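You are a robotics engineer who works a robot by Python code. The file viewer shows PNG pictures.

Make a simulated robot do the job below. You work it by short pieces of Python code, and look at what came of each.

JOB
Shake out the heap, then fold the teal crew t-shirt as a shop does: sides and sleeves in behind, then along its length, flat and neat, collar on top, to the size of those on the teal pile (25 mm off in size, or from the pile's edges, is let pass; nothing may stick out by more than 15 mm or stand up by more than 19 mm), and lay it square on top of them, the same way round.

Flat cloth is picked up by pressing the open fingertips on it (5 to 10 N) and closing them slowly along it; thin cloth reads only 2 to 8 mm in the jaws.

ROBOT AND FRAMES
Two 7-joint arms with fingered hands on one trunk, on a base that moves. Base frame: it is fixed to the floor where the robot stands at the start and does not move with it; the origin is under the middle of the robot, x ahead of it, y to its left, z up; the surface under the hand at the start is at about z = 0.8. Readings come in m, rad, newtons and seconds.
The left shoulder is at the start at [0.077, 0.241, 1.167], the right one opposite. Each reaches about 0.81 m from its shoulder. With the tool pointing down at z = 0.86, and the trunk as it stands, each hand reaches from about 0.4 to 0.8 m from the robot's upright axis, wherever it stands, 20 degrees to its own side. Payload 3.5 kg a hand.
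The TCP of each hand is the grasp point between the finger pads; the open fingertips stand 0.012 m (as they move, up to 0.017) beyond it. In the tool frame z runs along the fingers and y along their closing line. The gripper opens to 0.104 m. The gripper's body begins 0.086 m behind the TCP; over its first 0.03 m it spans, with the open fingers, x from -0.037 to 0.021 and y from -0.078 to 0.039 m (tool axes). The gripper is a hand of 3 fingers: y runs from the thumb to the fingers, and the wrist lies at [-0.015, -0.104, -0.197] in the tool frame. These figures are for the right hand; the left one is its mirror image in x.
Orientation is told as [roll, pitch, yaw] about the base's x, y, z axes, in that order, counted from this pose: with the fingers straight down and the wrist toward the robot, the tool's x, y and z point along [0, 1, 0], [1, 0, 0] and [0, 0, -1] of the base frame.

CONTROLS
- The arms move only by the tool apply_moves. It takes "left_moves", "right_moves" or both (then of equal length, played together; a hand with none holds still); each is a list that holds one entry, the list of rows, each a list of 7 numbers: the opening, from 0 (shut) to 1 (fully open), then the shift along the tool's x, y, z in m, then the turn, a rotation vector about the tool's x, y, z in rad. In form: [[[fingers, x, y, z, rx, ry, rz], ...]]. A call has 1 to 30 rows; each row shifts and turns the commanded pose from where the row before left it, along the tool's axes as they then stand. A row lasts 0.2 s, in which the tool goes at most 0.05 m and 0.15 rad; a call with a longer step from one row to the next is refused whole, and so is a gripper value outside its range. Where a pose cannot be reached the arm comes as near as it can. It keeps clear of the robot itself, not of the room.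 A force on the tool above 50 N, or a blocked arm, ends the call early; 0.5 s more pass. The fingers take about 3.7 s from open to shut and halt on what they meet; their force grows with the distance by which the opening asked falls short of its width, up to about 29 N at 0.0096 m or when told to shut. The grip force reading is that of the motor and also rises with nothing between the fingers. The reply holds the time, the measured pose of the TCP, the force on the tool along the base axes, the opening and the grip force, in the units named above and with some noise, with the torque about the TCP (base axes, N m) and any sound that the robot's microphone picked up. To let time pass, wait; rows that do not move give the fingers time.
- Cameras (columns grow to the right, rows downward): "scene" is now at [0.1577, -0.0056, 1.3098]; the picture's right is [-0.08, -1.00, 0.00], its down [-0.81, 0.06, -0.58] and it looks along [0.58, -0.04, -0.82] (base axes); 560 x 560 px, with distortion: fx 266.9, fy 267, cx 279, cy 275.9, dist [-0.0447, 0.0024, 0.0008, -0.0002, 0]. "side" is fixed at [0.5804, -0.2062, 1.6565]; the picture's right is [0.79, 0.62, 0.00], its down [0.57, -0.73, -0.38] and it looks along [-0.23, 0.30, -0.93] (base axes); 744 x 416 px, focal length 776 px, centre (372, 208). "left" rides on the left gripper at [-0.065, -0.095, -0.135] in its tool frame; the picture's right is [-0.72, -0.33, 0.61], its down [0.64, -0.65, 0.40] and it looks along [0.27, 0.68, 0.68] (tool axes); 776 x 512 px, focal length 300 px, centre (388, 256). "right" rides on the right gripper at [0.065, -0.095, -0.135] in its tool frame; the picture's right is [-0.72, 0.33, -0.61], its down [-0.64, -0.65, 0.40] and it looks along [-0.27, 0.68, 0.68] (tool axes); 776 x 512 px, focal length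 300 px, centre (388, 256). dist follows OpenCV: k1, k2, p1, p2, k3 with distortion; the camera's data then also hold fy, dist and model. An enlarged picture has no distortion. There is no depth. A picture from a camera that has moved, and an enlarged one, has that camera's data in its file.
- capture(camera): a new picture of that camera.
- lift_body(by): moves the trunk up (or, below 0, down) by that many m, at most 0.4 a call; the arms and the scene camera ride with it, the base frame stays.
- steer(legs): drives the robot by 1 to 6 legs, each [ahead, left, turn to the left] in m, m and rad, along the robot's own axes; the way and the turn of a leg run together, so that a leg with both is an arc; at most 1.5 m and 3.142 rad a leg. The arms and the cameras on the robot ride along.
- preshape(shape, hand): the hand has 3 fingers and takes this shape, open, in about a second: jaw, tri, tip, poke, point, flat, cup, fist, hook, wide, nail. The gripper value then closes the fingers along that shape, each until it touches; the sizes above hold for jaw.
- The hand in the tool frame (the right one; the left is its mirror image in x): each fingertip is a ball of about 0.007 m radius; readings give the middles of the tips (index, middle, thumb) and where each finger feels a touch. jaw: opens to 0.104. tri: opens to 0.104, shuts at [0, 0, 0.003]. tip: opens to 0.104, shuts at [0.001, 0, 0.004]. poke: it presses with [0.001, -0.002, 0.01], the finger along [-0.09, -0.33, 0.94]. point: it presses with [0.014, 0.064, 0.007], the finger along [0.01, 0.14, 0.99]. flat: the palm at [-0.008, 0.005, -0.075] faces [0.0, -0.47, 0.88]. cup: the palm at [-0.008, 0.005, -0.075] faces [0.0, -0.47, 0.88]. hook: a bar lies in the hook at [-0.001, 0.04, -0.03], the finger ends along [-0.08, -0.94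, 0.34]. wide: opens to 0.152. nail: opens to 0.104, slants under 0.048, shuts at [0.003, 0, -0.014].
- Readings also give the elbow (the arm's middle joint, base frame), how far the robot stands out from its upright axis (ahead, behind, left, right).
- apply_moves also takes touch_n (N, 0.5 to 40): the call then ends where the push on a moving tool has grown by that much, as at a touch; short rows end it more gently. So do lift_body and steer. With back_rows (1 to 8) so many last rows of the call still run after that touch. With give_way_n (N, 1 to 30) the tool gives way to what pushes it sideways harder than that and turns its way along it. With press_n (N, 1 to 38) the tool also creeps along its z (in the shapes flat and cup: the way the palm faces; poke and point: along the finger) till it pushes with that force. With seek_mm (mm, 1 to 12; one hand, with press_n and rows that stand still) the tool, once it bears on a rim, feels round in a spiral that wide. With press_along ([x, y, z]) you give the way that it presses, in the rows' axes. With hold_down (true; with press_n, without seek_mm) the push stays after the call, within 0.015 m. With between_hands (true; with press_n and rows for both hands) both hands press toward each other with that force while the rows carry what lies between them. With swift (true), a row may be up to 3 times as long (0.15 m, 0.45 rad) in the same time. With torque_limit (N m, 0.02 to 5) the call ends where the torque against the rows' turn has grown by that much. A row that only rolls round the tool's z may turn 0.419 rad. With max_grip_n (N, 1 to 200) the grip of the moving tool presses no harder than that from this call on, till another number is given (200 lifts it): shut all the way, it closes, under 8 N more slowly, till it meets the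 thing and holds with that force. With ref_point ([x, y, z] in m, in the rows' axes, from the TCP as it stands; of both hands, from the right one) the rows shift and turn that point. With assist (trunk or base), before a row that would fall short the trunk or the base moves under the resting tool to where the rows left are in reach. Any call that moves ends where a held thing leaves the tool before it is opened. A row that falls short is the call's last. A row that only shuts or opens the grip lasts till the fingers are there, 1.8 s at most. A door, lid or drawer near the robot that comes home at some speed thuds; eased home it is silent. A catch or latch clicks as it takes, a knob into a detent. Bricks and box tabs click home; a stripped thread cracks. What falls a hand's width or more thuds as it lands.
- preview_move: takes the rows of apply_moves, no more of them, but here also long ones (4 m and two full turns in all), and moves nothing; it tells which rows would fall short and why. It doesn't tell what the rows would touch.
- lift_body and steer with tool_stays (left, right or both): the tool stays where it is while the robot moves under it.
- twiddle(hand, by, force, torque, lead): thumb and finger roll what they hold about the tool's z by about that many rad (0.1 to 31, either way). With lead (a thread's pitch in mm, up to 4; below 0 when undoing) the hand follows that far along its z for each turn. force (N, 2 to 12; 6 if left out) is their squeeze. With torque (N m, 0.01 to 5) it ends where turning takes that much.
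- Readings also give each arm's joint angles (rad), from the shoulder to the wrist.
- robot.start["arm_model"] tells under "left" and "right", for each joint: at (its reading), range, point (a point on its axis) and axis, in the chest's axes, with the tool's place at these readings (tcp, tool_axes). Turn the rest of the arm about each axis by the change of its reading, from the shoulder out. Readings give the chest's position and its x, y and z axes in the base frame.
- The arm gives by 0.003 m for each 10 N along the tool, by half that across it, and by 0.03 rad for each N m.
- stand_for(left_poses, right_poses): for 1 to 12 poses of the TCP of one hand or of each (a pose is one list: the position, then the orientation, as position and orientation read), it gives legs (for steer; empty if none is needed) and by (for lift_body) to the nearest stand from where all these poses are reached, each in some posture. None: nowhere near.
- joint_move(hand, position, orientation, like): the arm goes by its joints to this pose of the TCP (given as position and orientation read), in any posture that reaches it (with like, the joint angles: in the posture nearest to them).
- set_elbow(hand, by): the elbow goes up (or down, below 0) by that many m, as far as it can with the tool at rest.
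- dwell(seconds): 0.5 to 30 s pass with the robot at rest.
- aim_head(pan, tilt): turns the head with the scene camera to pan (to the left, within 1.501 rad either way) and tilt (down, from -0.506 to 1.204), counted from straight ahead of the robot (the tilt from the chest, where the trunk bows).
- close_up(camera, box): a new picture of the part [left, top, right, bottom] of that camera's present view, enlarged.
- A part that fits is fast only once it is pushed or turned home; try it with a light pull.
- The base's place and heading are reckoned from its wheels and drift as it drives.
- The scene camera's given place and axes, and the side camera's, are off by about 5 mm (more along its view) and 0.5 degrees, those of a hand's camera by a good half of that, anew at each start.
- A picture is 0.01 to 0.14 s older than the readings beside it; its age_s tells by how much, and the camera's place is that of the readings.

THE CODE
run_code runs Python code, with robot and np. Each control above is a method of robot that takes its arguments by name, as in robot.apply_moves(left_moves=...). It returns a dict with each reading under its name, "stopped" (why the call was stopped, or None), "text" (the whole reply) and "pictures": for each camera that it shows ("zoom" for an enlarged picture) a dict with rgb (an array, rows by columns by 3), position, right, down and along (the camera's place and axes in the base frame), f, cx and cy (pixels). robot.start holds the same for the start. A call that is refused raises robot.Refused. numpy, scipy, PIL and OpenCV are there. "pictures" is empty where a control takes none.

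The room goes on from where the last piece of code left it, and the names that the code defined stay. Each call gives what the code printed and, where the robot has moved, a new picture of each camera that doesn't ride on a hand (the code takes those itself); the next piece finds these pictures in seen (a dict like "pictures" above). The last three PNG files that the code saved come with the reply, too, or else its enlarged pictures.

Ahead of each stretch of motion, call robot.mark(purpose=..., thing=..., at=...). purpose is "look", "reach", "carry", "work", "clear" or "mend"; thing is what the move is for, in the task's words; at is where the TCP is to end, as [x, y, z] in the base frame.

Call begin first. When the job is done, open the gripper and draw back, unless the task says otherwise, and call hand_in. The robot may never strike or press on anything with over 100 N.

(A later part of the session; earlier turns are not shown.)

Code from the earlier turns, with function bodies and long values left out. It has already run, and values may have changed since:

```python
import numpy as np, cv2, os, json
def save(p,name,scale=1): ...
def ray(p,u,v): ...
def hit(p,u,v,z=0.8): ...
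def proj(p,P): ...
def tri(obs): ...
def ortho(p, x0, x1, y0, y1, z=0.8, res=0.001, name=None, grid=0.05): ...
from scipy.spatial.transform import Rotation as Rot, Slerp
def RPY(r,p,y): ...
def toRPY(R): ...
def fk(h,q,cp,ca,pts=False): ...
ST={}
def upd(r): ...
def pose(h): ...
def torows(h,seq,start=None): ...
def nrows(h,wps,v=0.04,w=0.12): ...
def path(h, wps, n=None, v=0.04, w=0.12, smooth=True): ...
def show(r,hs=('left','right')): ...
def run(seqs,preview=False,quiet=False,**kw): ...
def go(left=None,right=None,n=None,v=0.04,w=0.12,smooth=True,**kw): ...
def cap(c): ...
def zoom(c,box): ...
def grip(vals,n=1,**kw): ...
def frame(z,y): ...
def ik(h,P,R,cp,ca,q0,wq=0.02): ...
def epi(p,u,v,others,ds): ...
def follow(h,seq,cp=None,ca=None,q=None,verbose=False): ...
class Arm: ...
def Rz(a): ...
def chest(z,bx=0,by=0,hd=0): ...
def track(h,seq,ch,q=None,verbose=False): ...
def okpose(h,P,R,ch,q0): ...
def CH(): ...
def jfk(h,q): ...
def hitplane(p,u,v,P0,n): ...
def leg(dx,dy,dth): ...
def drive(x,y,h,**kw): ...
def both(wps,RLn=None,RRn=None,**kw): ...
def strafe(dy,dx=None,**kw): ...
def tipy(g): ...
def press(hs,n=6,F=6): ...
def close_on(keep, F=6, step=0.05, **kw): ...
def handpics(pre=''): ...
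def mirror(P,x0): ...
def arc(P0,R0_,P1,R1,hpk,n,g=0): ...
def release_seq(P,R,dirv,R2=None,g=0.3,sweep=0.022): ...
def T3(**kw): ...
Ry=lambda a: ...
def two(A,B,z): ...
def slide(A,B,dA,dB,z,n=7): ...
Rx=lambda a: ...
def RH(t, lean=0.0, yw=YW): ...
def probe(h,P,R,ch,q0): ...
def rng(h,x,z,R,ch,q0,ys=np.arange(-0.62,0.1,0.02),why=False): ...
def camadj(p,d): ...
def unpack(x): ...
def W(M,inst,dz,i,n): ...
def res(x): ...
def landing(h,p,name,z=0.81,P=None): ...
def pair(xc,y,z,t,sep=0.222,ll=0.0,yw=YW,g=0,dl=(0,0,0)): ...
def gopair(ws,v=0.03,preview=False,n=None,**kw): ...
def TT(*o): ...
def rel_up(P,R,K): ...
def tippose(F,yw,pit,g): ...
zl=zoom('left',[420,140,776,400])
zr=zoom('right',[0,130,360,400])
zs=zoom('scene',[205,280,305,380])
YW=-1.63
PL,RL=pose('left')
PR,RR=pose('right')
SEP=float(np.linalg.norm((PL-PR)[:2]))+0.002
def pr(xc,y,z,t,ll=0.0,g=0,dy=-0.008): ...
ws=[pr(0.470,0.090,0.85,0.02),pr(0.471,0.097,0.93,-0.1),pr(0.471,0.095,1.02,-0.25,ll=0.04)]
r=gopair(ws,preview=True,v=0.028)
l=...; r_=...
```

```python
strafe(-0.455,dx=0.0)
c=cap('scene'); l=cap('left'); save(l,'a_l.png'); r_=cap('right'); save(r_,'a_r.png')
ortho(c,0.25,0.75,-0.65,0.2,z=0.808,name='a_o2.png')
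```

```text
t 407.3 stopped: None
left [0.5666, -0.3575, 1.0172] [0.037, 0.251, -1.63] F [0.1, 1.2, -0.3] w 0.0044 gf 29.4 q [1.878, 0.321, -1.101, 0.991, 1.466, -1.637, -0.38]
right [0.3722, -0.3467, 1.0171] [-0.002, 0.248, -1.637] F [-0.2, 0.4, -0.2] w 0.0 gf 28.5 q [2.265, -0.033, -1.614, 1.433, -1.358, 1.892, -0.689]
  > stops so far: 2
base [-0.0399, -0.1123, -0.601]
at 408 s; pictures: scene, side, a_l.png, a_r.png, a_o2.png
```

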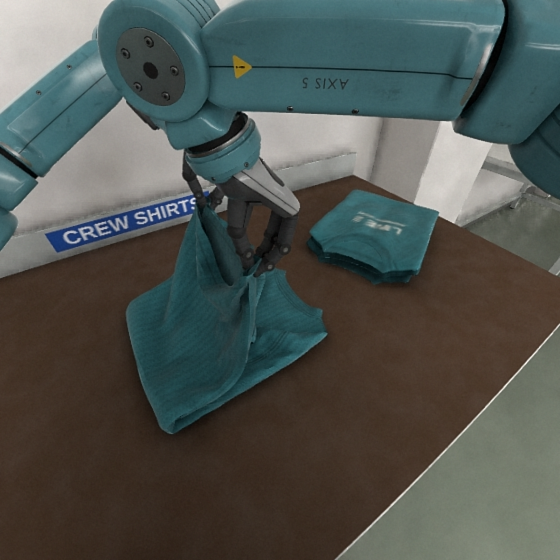

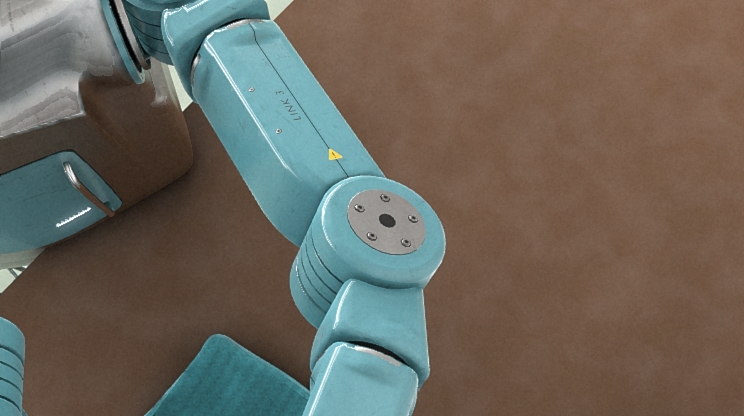

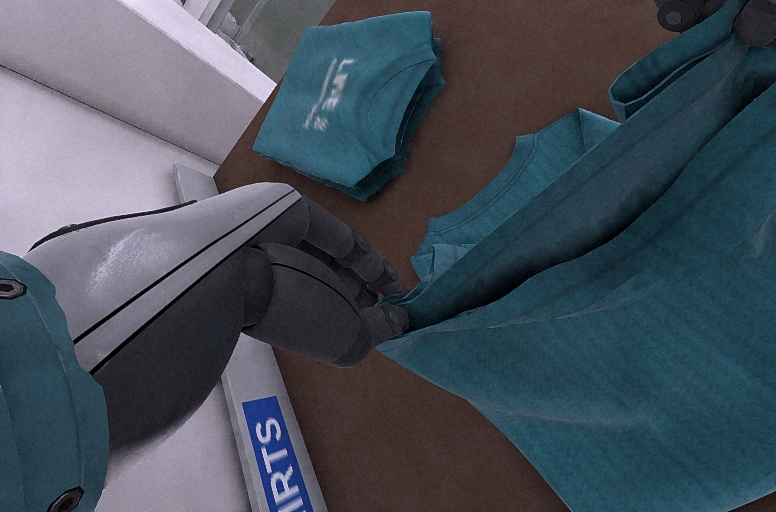

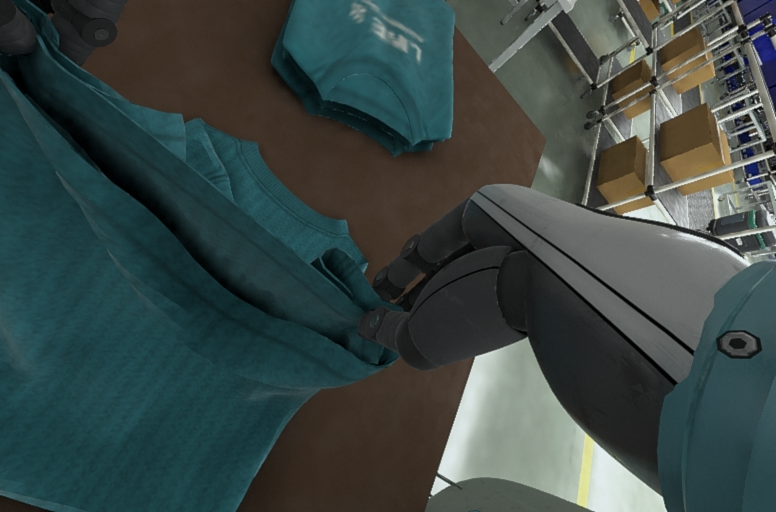

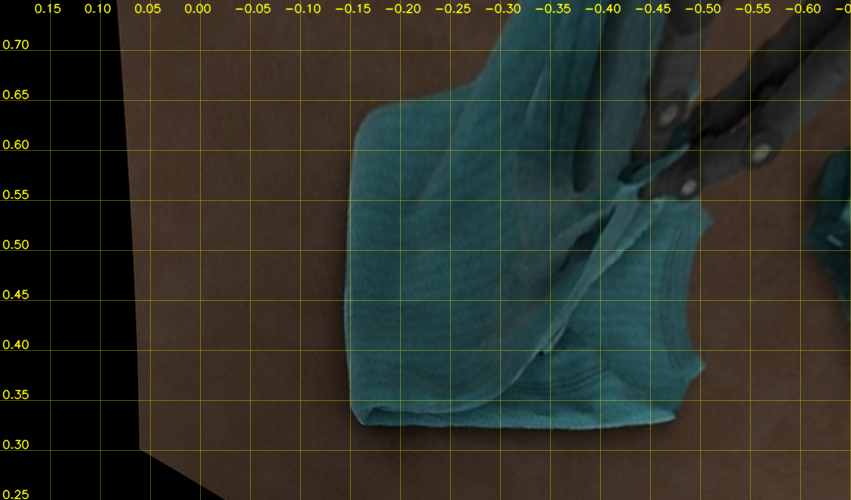

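```python
YW=-1.61
ws=[pr(0.466,-0.395,0.965,-0.28,ll=0.12),pr(0.463,-0.425,0.90,-0.32,ll=0.14),pr(0.462,-0.434,0.85,-0.33,ll=0.14)]
r=gopair(ws,preview=True,v=0.022)
if 'every row' in r['text']:
    gopair(ws,v=0.022)
    c=cap('scene'); l=cap('left'); save(l,'a_l.png'); r_=cap('right'); save(r_,'a_r.png')
    ortho(c,0.25,0.75,-0.65,0.0,z=0.815,name='a_o2.png')
```

```text
left (array([ 1.7195,  0.0527, -1.3985,  0.6959,  1.398 , -1.2691, -0.4481]), np.float64(0.00016977086751784513), np.float64(0.4541207034544713))
right (array([ 2.068 ,  0.1909, -1.9462,  1.6391, -1.5451,  1.4713, -0.7237]), np.float64(0.00027325720703984794), np.float64(0.535791154658988))
preview 9 rows: every row is in reach
left fingertips at the last pose, as now bent (base frame): [[0.552, -0.446, 0.842], [0.57, -0.443, 0.848], [0.559, -0.435, 0.851]]
right fingertips at the last pose, as now bent (base frame): [[0.371, -0.434, 0.845], [0.353, -0.427, 0.847], [0.366, -0.423, 0.85]]
t 411.0 stopped: None
left [0.5585, -0.4383, 0.85] [0.14, 0.326, -1.607] F [0.4, 0.9, 0.1] w 0.0044 gf 29.1 q [1.665, 0.042, -1.229, 0.705, 1.237, -1.33, -0.457]
right [0.3654, -0.4288, 0.8504] [0.004, 0.33, -1.609] F [-0.9, 0.2, 0.1] w 0.0 gf 28.8 q [2.012, 0.209, -1.871, 1.644, -1.602, 1.538, -0.717]
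  > left joints allow a turn about the tool's z of: [0.175, -0.698]
  > right joints allow a turn about the tool's z of: [4.538, -1.745]
  > stops so far: 2
at 411 s; pictures: scene, side, a_l.png, a_r.png, a_o2.png
```

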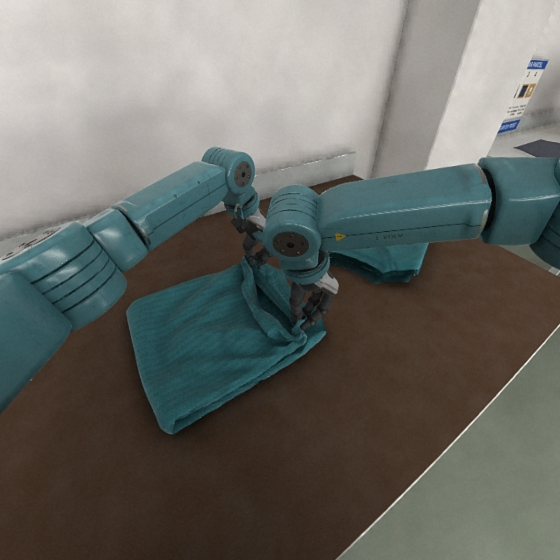

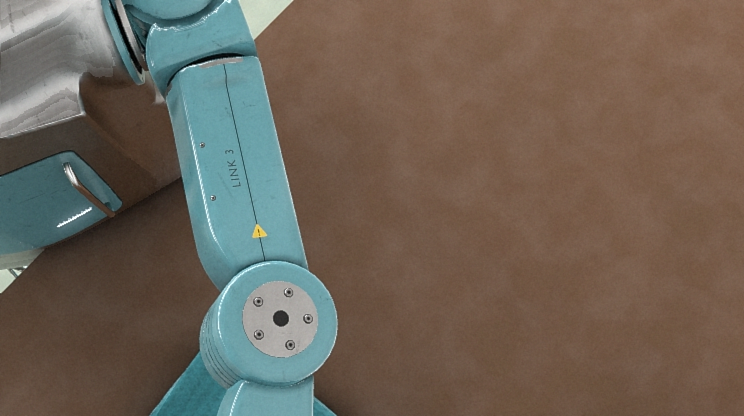

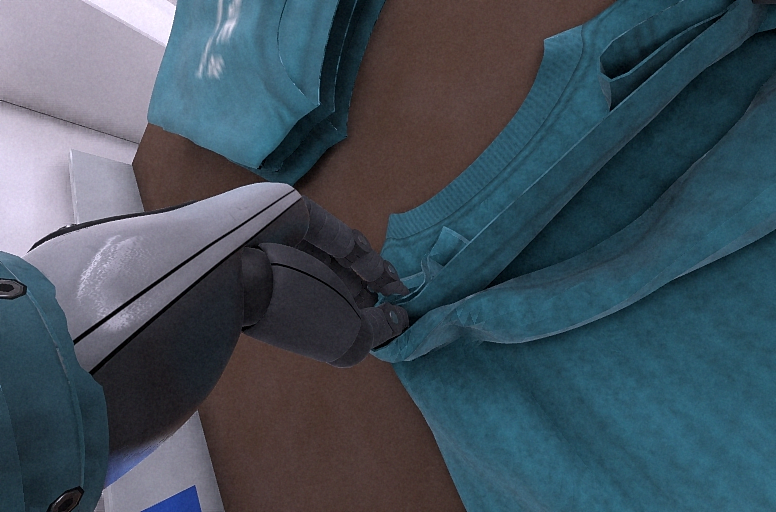

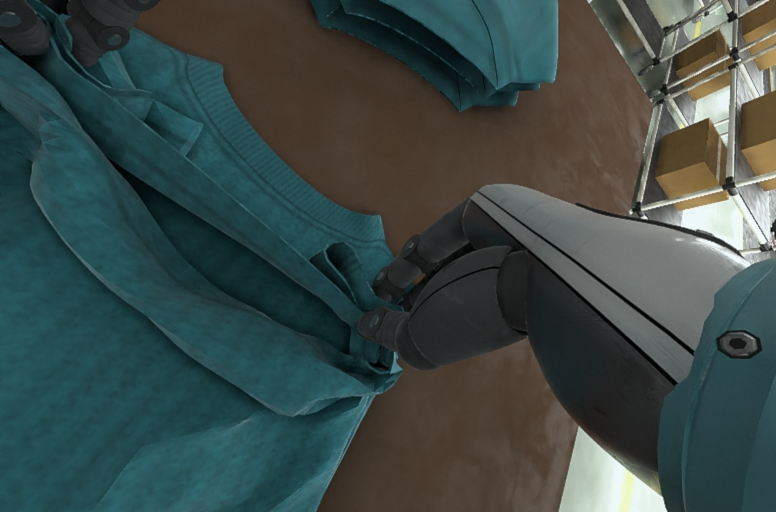

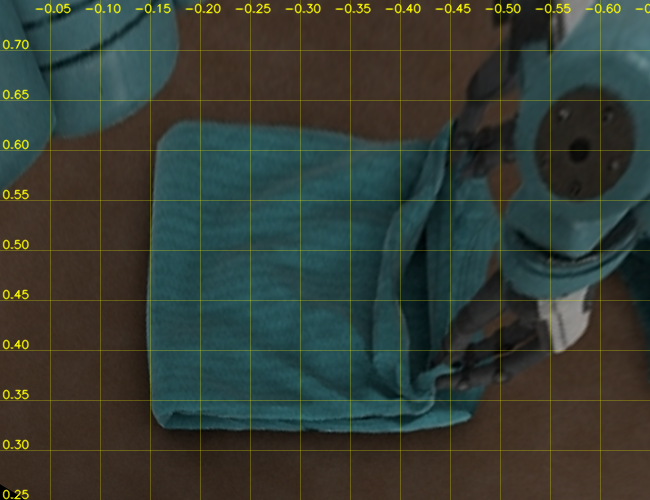

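```python
K=[(-0.437,0.841,-0.30,0),(-0.441,0.838,-0.25,0.06),(-0.445,0.837,-0.2,0.13),(-0.448,0.836,-0.15,0.19),(-0.451,0.835,-0.1,0.25),(-0.454,0.834,-0.05,0.3),(-0.464,0.834,0,0.3),(-0.474,0.835,0.03,0.3),(-0.482,0.840,0.05,0.3),(-0.484,0.86,0.05,0.32),(-0.475,0.89,0.03,0.36),(-0.455,0.92,0,0.4)]
ps=[pr(0.462,y,z,t,ll=0.14 if z<0.87 else 0.08,g=g) for y,z,t,g in K]
sl=[p[0] for p in ps];sr=[p[1] for p in ps]
tl=(np.array([0.53,-0.27,0.94]),RH(0,0,-1.2),0.6); tr=(np.array([0.27,-0.57,0.95]),RH(0,0,-1.3),0.45)
for sq_,t_ in ((sl,tl),(sr,tr)):
    P1,R1,g1=sq_[-1]
    for s_ in np.arange(1,6)/5: sq_.append((P1+(t_[0]-P1)*s_,Slerp([0,1],Rot.from_matrix([R1,t_[1]]))(s_).as_matrix(),g1+(t_[2]-g1)*s_))
print(min(track('left',sl[:i],CH())[0][3] for i in range(1,12)),track('right',sr,CH()))
r=run({'left':sl,'right':sr},preview=True)
```

```text
0.7314839317913571 (array([ 2.3723,  0.6671, -2.0048,  2.1128, -1.8001,  1.6027, -1.067 ]), np.float64(0.00023848388809253275), np.float64(0.4004265155017679))
preview 17 rows: every row is in reach
left fingertips at the last pose, as now bent (base frame): [[0.528, -0.282, 0.937], [0.543, -0.271, 0.939], [0.53, -0.267, 0.941]]
right fingertips at the last pose, as now bent (base frame): [[0.277, -0.575, 0.947], [0.258, -0.573, 0.947], [0.269, -0.564, 0.948]]
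at 413 s; pictures: scene, side
```

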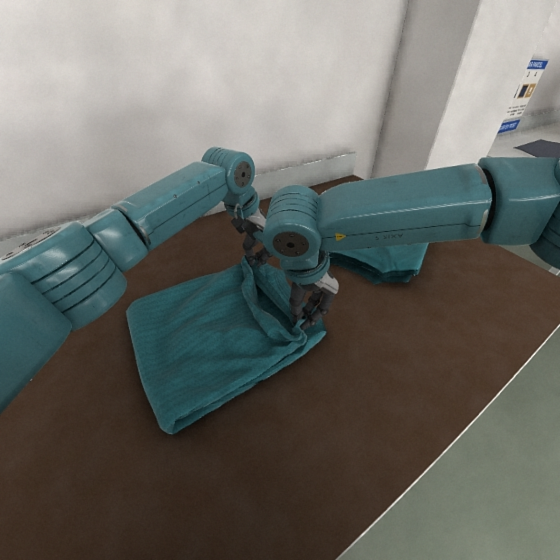

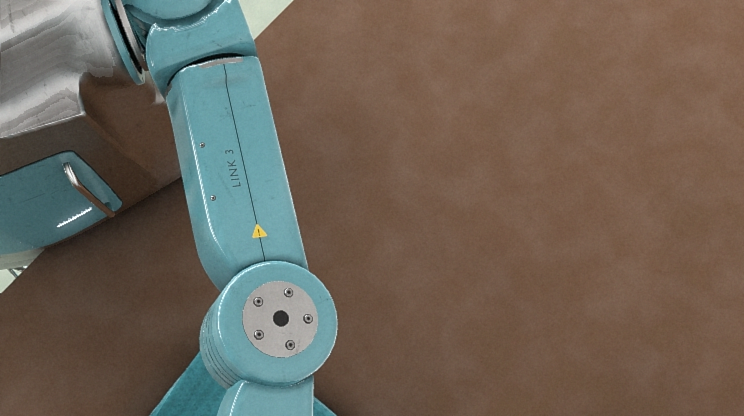

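```python
robot.mark(purpose='clear',thing='hem of the teal t-shirt',at=[0.53,-0.27,0.94])
run({'left':sl,'right':sr})
zs=zoom('scene',[110,220,350,460]); save(zs,'a_zs.png',1.5); ortho(zs,0.27,0.68,-0.58,-0.1,z=0.82,res=0.0005,name='a_o.png')
l=cap('left'); zl=zoom('left',[340,0,776,420]); save(zl,'a_zl.png',1.5)
```

```text
t 416.5 stopped: None
left [0.5309, -0.2697, 0.9407] [-0.002, 0.002, -1.201] F [0.6, 1.0, -0.2] w 0.0622 gf 0.1 q [1.513, 0.878, -1.014, 1.915, 1.272, -1.332, 0.353]
right [0.2707, -0.57, 0.9502] [0.0, 0.004, -1.299] F [-0.3, -0.1, -0.6] w 0.0451 gf 0.1 q [2.328, 0.681, -1.955, 2.108, -1.819, 1.637, -1.08]
  > left joints allow a turn about the tool's z of: [2.793, -3.142]
  > right joints allow a turn about the tool's z of: [4.712, -1.396]
  > stops so far: 2
at 417 s; pictures: scene, side, a_zs.png, a_o.png, a_zl.png
```

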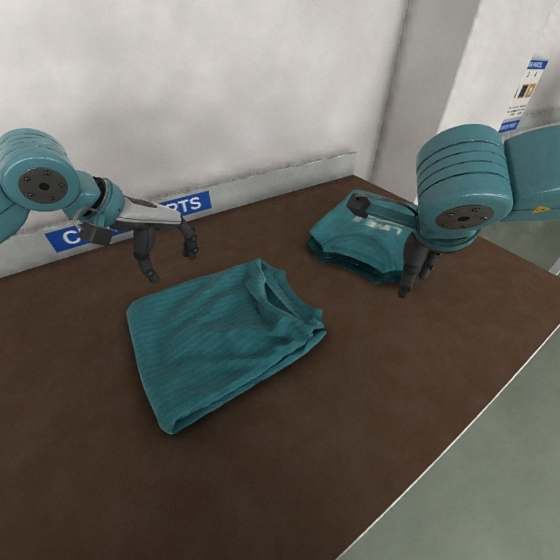

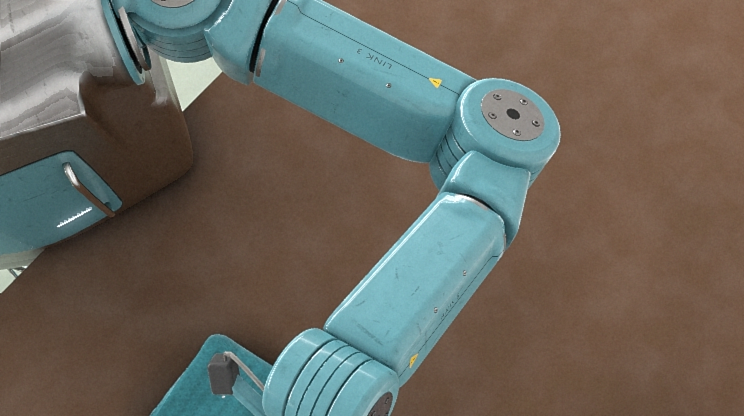

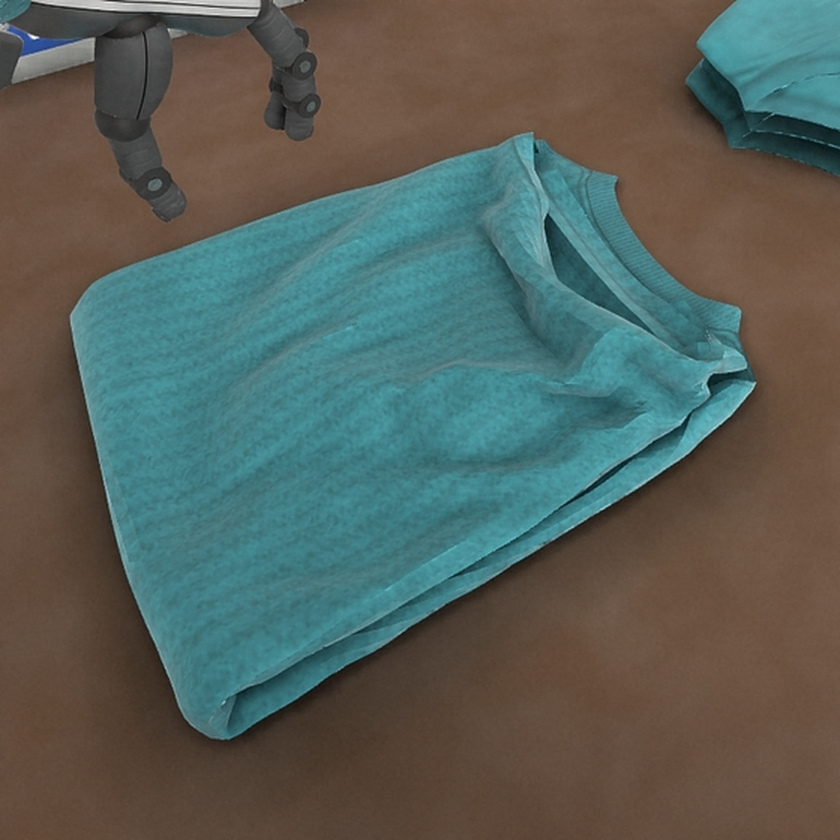

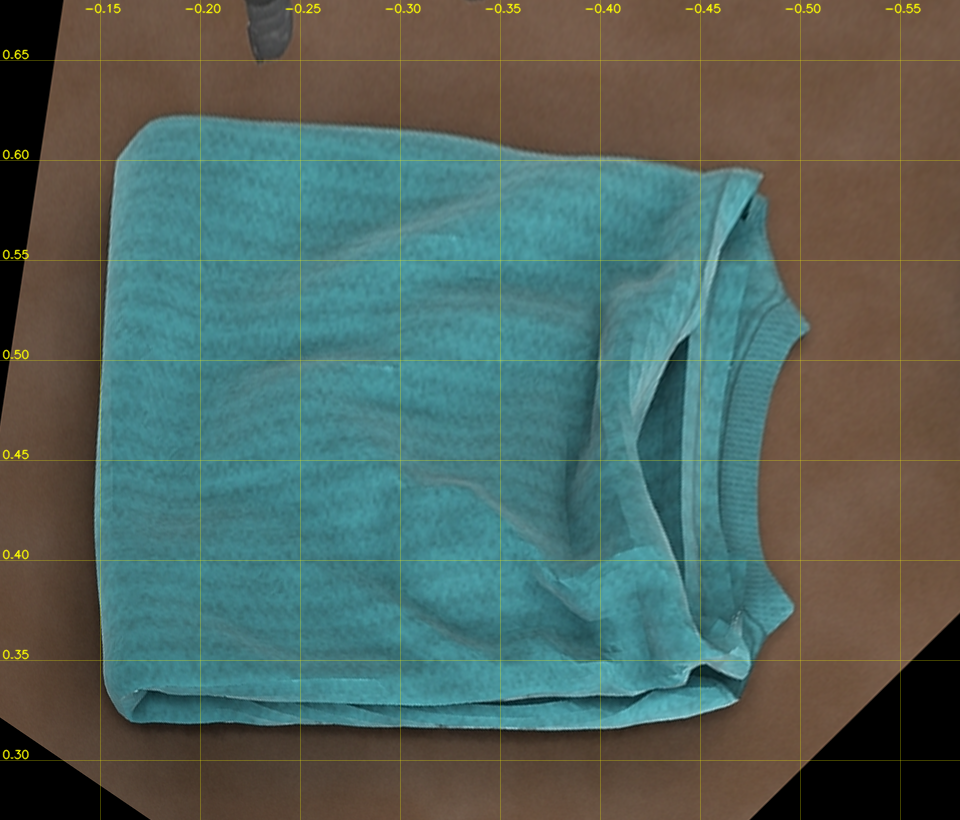

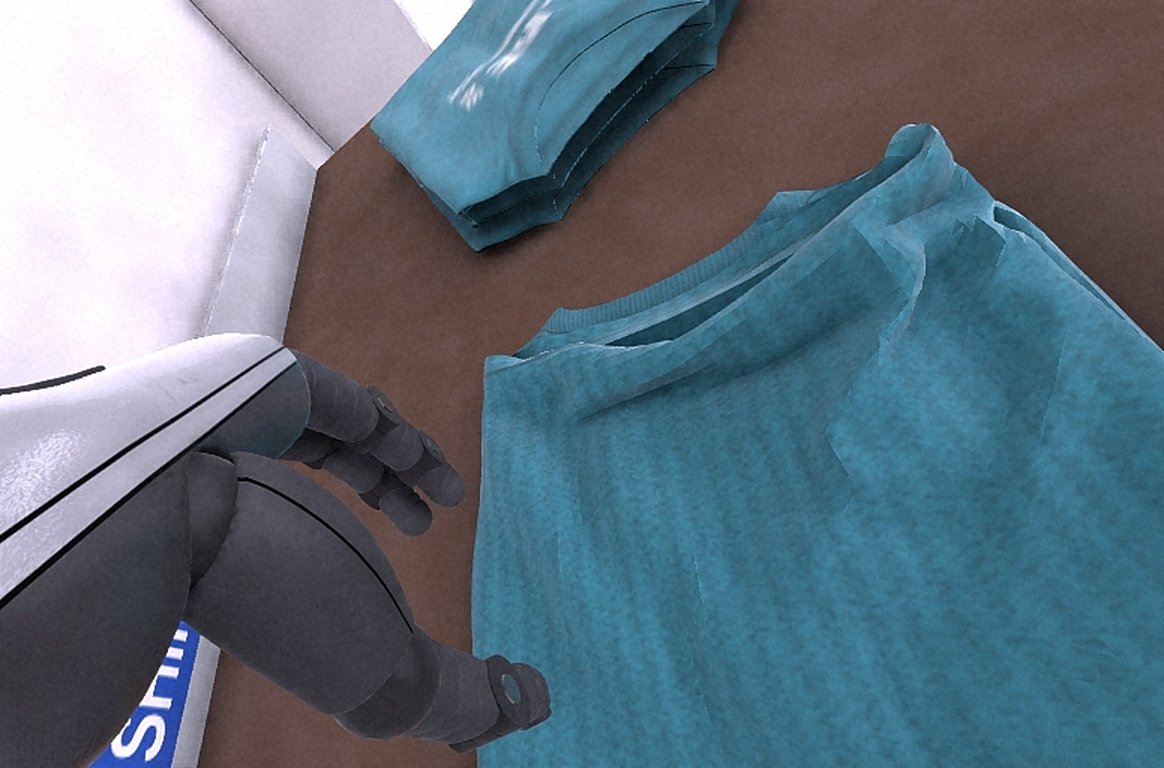

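```python
print('far hem corner',TT((zl,1.5,485,358),(zs,1.5,533,133)))
print('bump a',TT((zl,1.5,880,345),(zs,1.5,555,385)))
print('crease',TT((zl,1.5,855,226),(zs,1.5,615,329)))
print('neck far',TT((zl,1.5,558,308),(zs,1.5,616,177)))
print('neck near',TT((zl,1.5,779,192),(zs,1.5,740,308)))
print('mark',TT((zl,1.5,697,575),(zs,1.5,345,327)))
print('near slit',TT((zl,1.5,995,203),(zs,1.5,690,418)))
print('hem mid',TT((zl,1.5,665,343),(zs,1.5,556,278)))
print('slit start',TT((zl,1.5,608,343),(zs,1.5,548,212)))
```

```text
far hem corner (array([ 0.5833, -0.4769,  0.8289]), array([0.0017, 0.0017]))
bump a (array([ 0.3903, -0.3719,  0.8208]), array([0.0018, 0.0018]))
crease (array([ 0.3819, -0.4074,  0.8562]), array([0.0005, 0.0005]))
neck far (array([ 0.5342, -0.5173,  0.8008]), array([0.0011, 0.0011]))
neck near (array([ 0.3871, -0.51  ,  0.8007]), array([0.0004, 0.0004]))
mark (array([ 0.4892, -0.2902,  0.8291]), array([0.0008, 0.0008]))
near slit (array([ 0.3304, -0.4201,  0.8197]), array([0.0034, 0.0034]))
hem mid (array([ 0.4697, -0.4257,  0.8128]), array([0.0052, 0.0052]))
slit start (array([ 0.4999, -0.4369,  0.8321]), array([0.002, 0.002]))
at 417 s; pictures: none, as the robot has not moved
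```

```python
A=np.array((0.385,-0.362));B=np.array((0.466,-0.372))
S,Rs,g=two(A,B,0.8385);print(toRPY(Rs),g)
sq=path('left',[(S+[0.01,0.015,0.06],Rs,g),(S+[0,0,0.015],Rs,g)],v=0.035,w=0.14)+[(S+[0,-0.002,0.002],Rs,g)]
for s_ in np.arange(1,10)/9: sq.append((S+np.array([-0.004,-0.098,-0.006])*s_,Rs,g))
E=sq[-1][0]
sq+=[(E+[0,-0.006,0.01],Rs,g),(E+[0,-0.004,0.04],Rs,g)]
t_=(np.array([0.53,-0.27,0.94]),RH(0,0,-1.2),0.6);P1=sq[-1][0]
for s_ in np.arange(1,9)/8: sq.append((P1+(t_[0]-P1)*np.array([s_,s_,s_**0.6]),Slerp([0,1],Rot.from_matrix([Rs,t_[1]]))(s_).as_matrix(),g+(t_[2]-g)*s_))
print(len(sq),track('left',sq,CH()))
r=run({'left':sq},preview=True)
if 'every row' in r['text']:
    robot.mark(purpose='work',thing='hem of the teal t-shirt (smooth it flat)',at=[float(x) for x in E])
    run({'left':sq})
    zs=zoom('scene',[110,220,350,460]); save(zs,'a_zs.png',1.5); ortho(zs,0.27,0.68,-0.58,-0.1,z=0.82,res=0.0005,name='a_o.png')
    l=cap('left'); zl=zoom('left',[340,0,776,420]); save(zl,'a_zl.png',1.5)
```

```text
[ 0.      0.     -0.1228] 0.6501437462592582
30 (array([ 1.9656,  0.9543, -1.6018,  1.9202,  1.4348, -1.0316,  0.4294]), np.float64(0.0002945003472520379), np.float64(0.5930708733279573))
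preview 30 rows: left hand would fall short: row 22 (row 22: the arm would meet the other arm; short by 0.024 m and 0.0 rad; another posture of the arm reaches the last pose; with assist the robot looks for a place from which the rows are in reach)
left fingertips at the last pose, as now bent (base frame): [[0.538, -0.307, 0.936], [0.554, -0.301, 0.936], [0.515, -0.233, 0.937]]
at 417 s; pictures: scene, side
```

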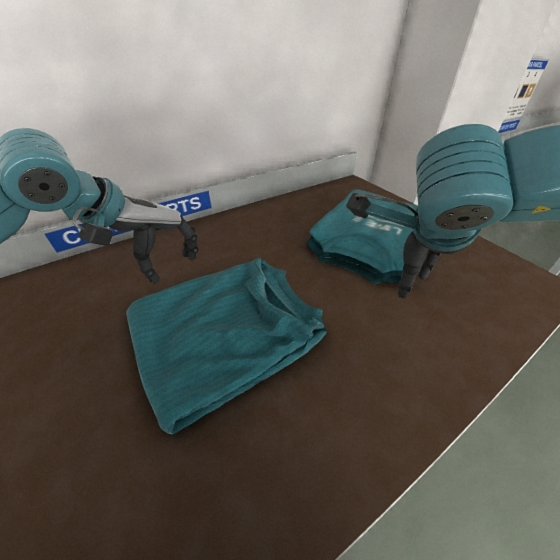

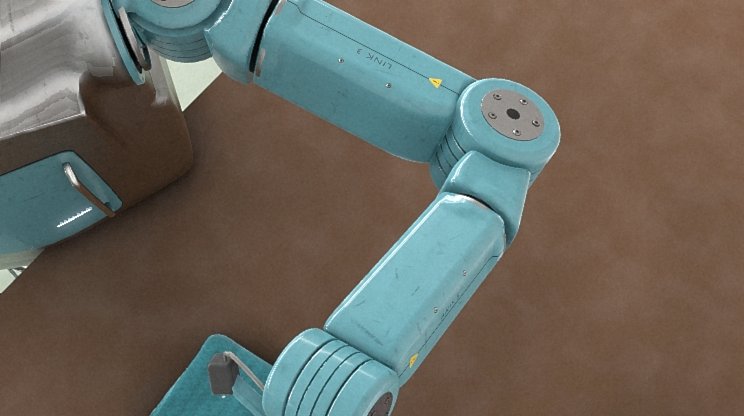

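```python
A=np.array((0.386,-0.354));B=np.array((0.464,-0.380))
S,Rs,g=two(A,B,0.8385);print(toRPY(Rs),g)
sq=path('right',[(S+[-0.02,-0.01,0.065],Rs,g),(S+[0,0,0.015],Rs,g)],v=0.04,w=0.14)+[(S+[0,-0.002,0.002],Rs,g)]
for s_ in np.arange(1,10)/9: sq.append((S+np.array([-0.004,-0.102,-0.006])*s_,Rs,g))
E=sq[-1][0]
sq+=[(E+[0,-0.006,0.01],Rs,g),(E+[0,-0.006,0.04],Rs,g)]
t_=(np.array([0.29,-0.55,0.94]),RH(0,0,-1.2),0.5);P1=sq[-1][0]
for s_ in np.arange(1,8)/7: sq.append((P1+(t_[0]-P1)*np.array([s_,s_,s_**0.6]),Slerp([0,1],Rot.from_matrix([Rs,t_[1]]))(s_).as_matrix(),g+(t_[2]-g)*s_))
print(len(sq),track('right',sq,CH()))
r=run({'right':sq},preview=True)
if 'every row' in r['text']:
    robot.mark(purpose='work',thing='hem of the teal t-shirt (smooth it flat)',at=[float(x) for x in E])
    run({'right':sq})
    zs=zoom('scene',[110,220,350,460]); save(zs,'a_zs.png',1.5); ortho(zs,0.27,0.68,-0.58,-0.1,z=0.82,res=0.0005,name='a_o.png')
    l=cap('left'); zl=zoom('left',[340,0,776,420]); save(zl,'a_zl.png',1.5)
```

```text
[ 0.      0.     -0.3218] 0.6559540304267104
28 (array([ 2.2194,  0.6412, -1.8616,  2.0971, -1.89  ,  1.6554, -1.1251]), np.float64(0.00020968100112325237), np.float64(0.35172500801866713))
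preview 28 rows: every row is in reach
right fingertips at the last pose, as now bent (base frame): [[0.306, -0.577, 0.935], [0.29, -0.583, 0.935], [0.277, -0.522, 0.936]]
t 422.5 stopped: None
right [0.2893, -0.551, 0.9392] [0.002, -0.007, -1.206] F [0.0, 0.9, -0.4] w 0.0522 gf 0.1 q [2.316, 0.611, -1.979, 2.101, -1.852, 1.573, -1.087]
  > right joints allow a turn about the tool's z of: [4.712, -1.396]
  > stops so far: 2
at 423 s; pictures: scene, side, a_zs.png, a_o.png, a_zl.png
```

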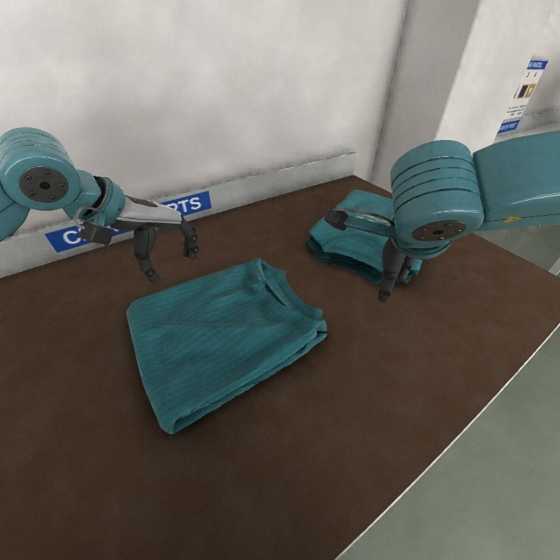

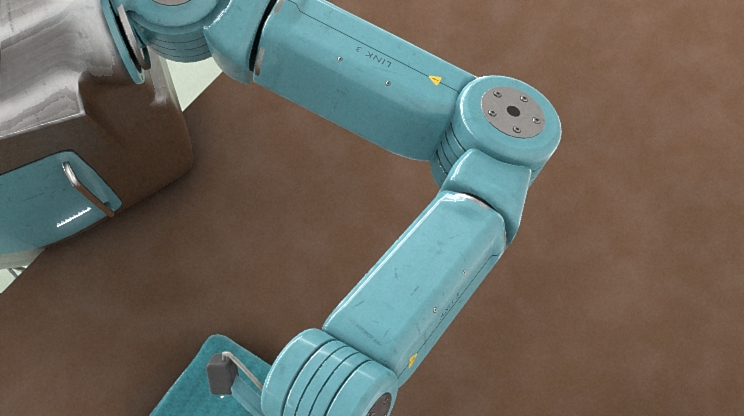

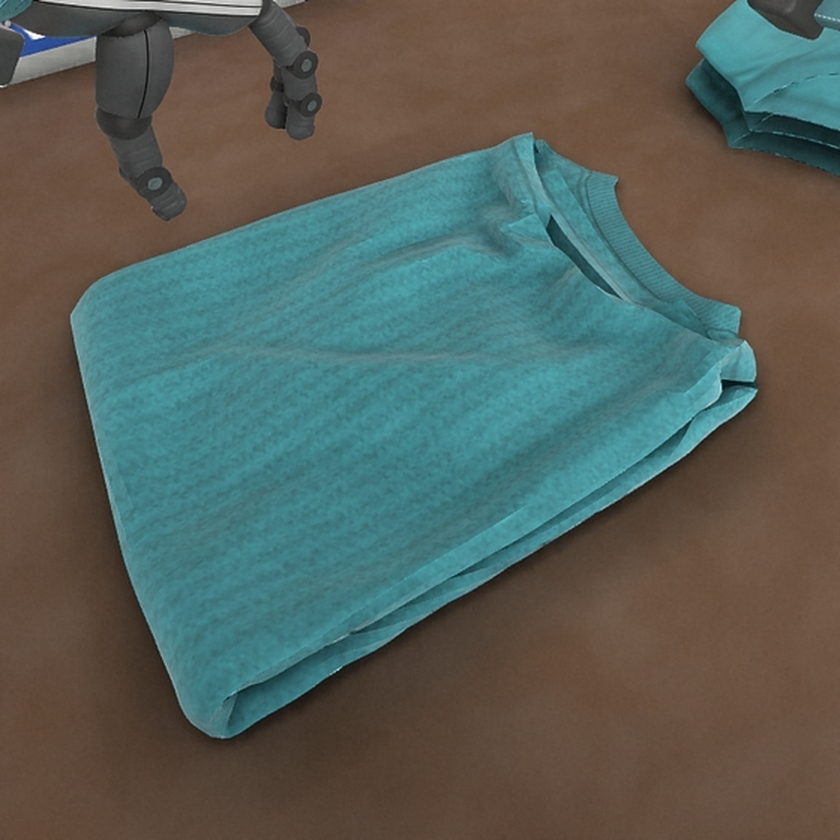

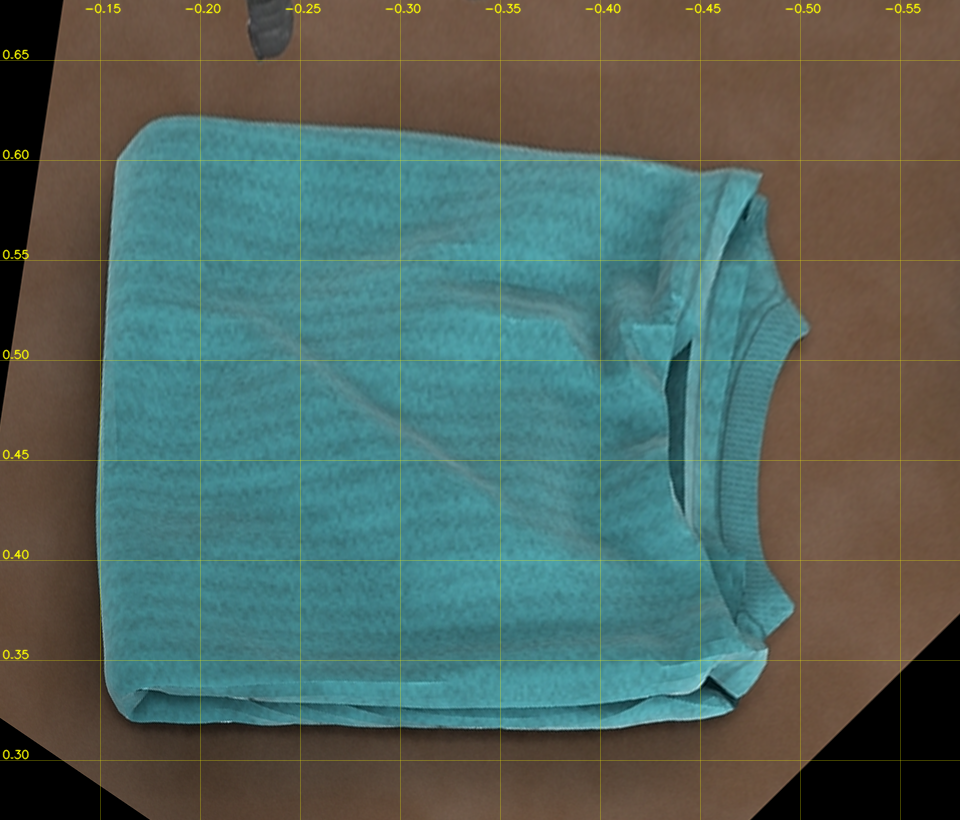

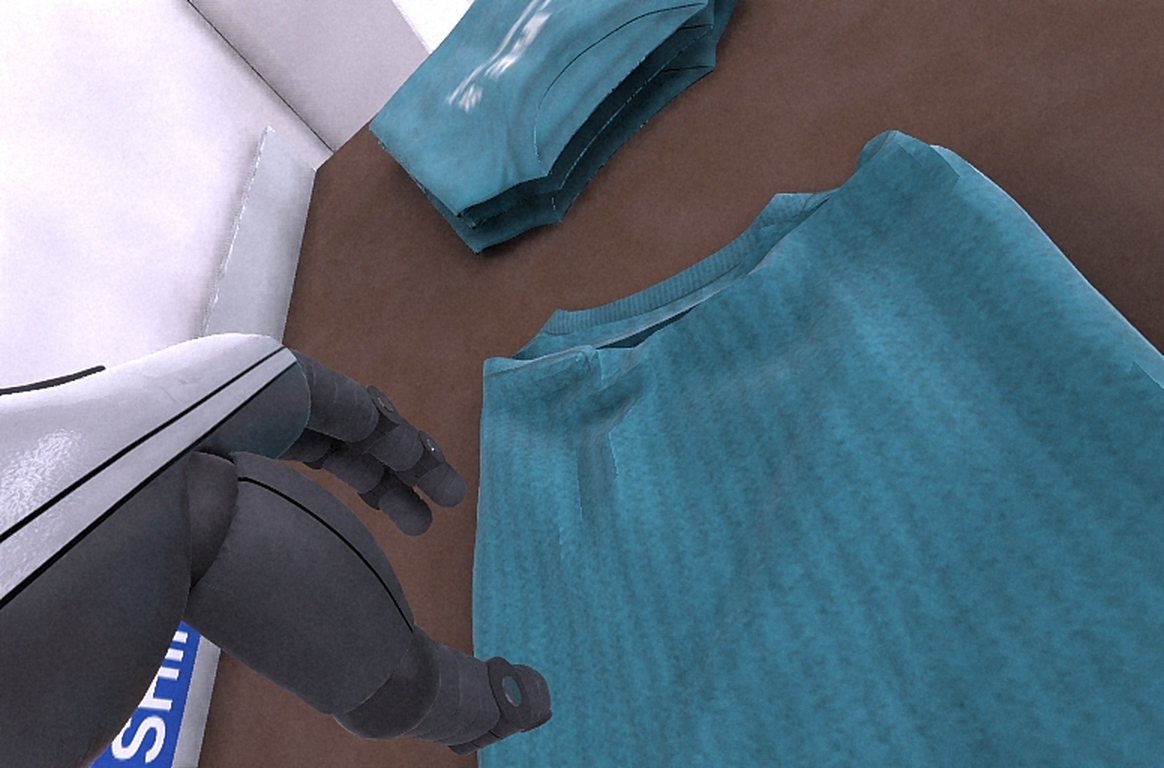

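```python
PA=-1.125; AX=np.array([np.cos(PA),np.sin(PA),0]); N0=np.array([0.463,-0.622,0])
SEP=0.215
qL=np.array([1.665,0.042,-1.229,0.9,1.237,-1.33,-0.2]); qR=np.array([2.012,0.209,-1.871,1.2,-1.602,1.4,-1.0])
def pp2(s,z,t,ll=0.0,lr=0.0,g=0,off=0.0):
    w_=np.array([-np.sin(PA),np.cos(PA),0]);C=N0+AX*s+w_*off+[0,0,z]
    return (C+w_*SEP/2,RH(t,ll,PA),g),(C-w_*SEP/2,RH(t,lr,PA),g)
def ok2(pp_,ch,detail=False):
    out=[]
    for h,(P,R,g),q0 in (('left',pp_[0],qL),('right',pp_[1],qR)):
        q,e,w,m=probe(h,P,R,ch,q0); out.append(e<0.002 and q[3]>0.6 and m>0.06 and w[0]>0.25)
        if detail: print(h,q.round(2),round(e,3),w.round(2))
    return out
for cz in (1.0,1.09):
  for hd in (-0.35,-0.45,-0.55,-0.65):
    for ll,lr in ((0.0,0.0),(0.15,0.1)):
        ys=[round(float(y),2) for y in np.arange(-0.94,-0.55,0.02) if all(ok2(pp2(0.345,0.887,-0.3,ll,lr),chest(cz,-0.022,y,hd)))]
        print(cz,hd,ll,lr,(min(ys),max(ys)) if ys else None)
```

```text
1.0 -0.35 0.0 0.0 (-0.92, -0.8)
1.0 -0.35 0.15 0.1 (-0.94, -0.76)
1.0 -0.45 0.0 0.0 (-0.86, -0.74)
1.0 -0.45 0.15 0.1 (-0.88, -0.72)
1.0 -0.55 0.0 0.0 (-0.8, -0.7)
1.0 -0.55 0.15 0.1 (-0.84, -0.66)
1.0 -0.65 0.0 0.0 (-0.72, -0.66)
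1.0 -0.65 0.15 0.1 (-0.76, -0.62)
1.09 -0.35 0.0 0.0 (-0.9, -0.86)
1.09 -0.35 0.15 0.1 (-0.94, -0.8)
1.09 -0.45 0.0 0.0 (-0.86, -0.8)
1.09 -0.45 0.15 0.1 (-0.88, -0.76)
1.09 -0.55 0.0 0.0 (-0.78, -0.74)
1.09 -0.55 0.15 0.1 (-0.82, -0.7)
1.09 -0.65 0.0 0.0 (-0.7, -0.7)
1.09 -0.65 0.15 0.1 (-0.74, -0.66)
at 423 s; pictures: none, as the robot has not moved
```

```python
def srange(z,t,ch,ll=0.0,lr=0.0):
    ss=[round(float(s_),2) for s_ in np.arange(-0.1,0.42,0.025) if all(ok2(pp2(s_,z,t,ll,lr),ch))]
    return (min(ss),max(ss)) if ss else None
for hd,yb in ((-0.45,-0.77),(-0.55,-0.72),(-0.62,-0.69)):
  for cz in (1.03,1.09,1.17,1.25):
    ch=chest(cz,-0.022,yb,hd)
    print(hd,yb,cz,[(z,srange(z,t,ch,0.1,0.05)) for z,t in ((0.887,-0.3),(1.0,-0.3),(1.1,-0.2),(1.18,-0.2))])
```

```text
-0.45 -0.77 1.03 [(0.887, (0.2, 0.35)), (1.0, (0.25, 0.32)), (1.1, None), (1.18, None)]
-0.45 -0.77 1.09 [(0.887, (0.17, 0.35)), (1.0, (0.17, 0.32)), (1.1, (0.22, 0.3)), (1.18, None)]
-0.45 -0.77 1.17 [(0.887, (0.2, 0.3)), (1.0, (0.17, 0.3)), (1.1, (0.2, 0.3)), (1.18, (0.25, 0.27))]
-0.45 -0.77 1.25 [(0.887, (0.2, 0.27)), (1.0, (0.2, 0.27)), (1.1, (0.2, 0.3)), (1.18, (0.22, 0.27))]
-0.55 -0.72 1.03 [(0.887, (0.2, 0.35)), (1.0, (0.22, 0.32)), (1.1, None), (1.18, None)]
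-0.55 -0.72 1.09 [(0.887, (0.17, 0.35)), (1.0, (0.17, 0.32)), (1.1, (0.22, 0.3)), (1.18, None)]
-0.55 -0.72 1.17 [(0.887, (0.17, 0.3)), (1.0, (0.17, 0.3)), (1.1, (0.2, 0.3)), (1.18, None)]
-0.55 -0.72 1.25 [(0.887, (0.2, 0.27)), (1.0, (0.17, 0.3)), (1.1, (0.2, 0.3)), (1.18, (0.22, 0.3))]
-0.62 -0.69 1.03 [(0.887, (0.17, 0.35)), (1.0, (0.22, 0.32)), (1.1, None), (1.18, None)]
-0.62 -0.69 1.09 [(0.887, (0.17, 0.35)), (1.0, (0.17, 0.32)), (1.1, None), (1.18, None)]
-0.62 -0.69 1.17 [(0.887, (0.2, 0.3)), (1.0, (0.17, 0.3)), (1.1, (0.22, 0.3)), (1.18, None)]
-0.62 -0.69 1.25 [(0.887, None), (1.0, (0.2, 0.3)), (1.1, (0.22, 0.3)), (1.18, None)]
at 423 s; pictures: none, as the robot has not moved
```

```python
YW=-1.60; yb=ST['robot x, y, heading'][1]
robot.mark(purpose='reach',thing='fold of the teal t-shirt',at=[0.575,-0.158,0.825])
a=dict(left=[([0.567,yb-0.248,0.915],RH(0.06,0,YW),0.48)],right=[([0.352,yb-0.242,0.915],RH(0.06,0,YW),0.48)],v=0.04)
r=go(**a,preview=True)
if 'every row' in r['text']:
    go(**a)
    strafe(0.09-yb,dx=0.008)
    l=cap('left'); r_=cap('right'); landing('left',l,'a_l.png',0.82);landing('right',r_,'a_r.png',0.82)
    ortho(l,0.27,0.68,-0.58,-0.1,z=0.815,res=0.0006,name='a_o.png')
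```

```text
preview 6 rows: every row is in reach
left fingertips at the last pose, as now bent (base frame): [[0.56, -0.398, 0.913], [0.577, -0.398, 0.913], [0.568, -0.321, 0.909]]
right fingertips at the last pose, as now bent (base frame): [[0.356, -0.387, 0.913], [0.339, -0.388, 0.913], [0.352, -0.321, 0.91]]
t 425.0 stopped: None
left [0.5673, -0.3595, 0.9147] [0.0, -0.058, -1.599] F [0.1, 1.2, 0.4] w 0.05 gf 0.0 q [1.532, 0.579, -1.035, 1.37, 1.475, -1.215, -0.328]
right [0.3503, -0.3538, 0.9152] [-0.004, -0.056, -1.595] F [-0.3, 0.3, 0.3] w 0.05 gf 0.0 q [2.096, -0.145, -1.768, 1.609, -1.595, 1.963, -0.478]
  > left joints allow a turn about the tool's z of: [0.873, -2.618]
  > right joints allow a turn about the tool's z of: [4.189, -2.269]
  > stops so far: 2
t 426.8 stopped: None
left [0.5747, -0.1619, 0.9148] [0.0, -0.058, -1.602] F [0.4, 0.7, -0.1] w 0.05 gf 0.0 q [1.532, 0.579, -1.035, 1.37, 1.475, -1.215, -0.328]
right [0.3581, -0.1555, 0.9154] [-0.003, -0.056, -1.599] F [-0.5, -0.1, -0.3] w 0.05 gf 0.1 q [2.096, -0.147, -1.768, 1.607, -1.595, 1.963, -0.48]
  > stops so far: 2
base [-0.0314, 0.0893, -0.602]
at 427 s; pictures: scene, side, a_l.png, a_r.png, a_o.png
```

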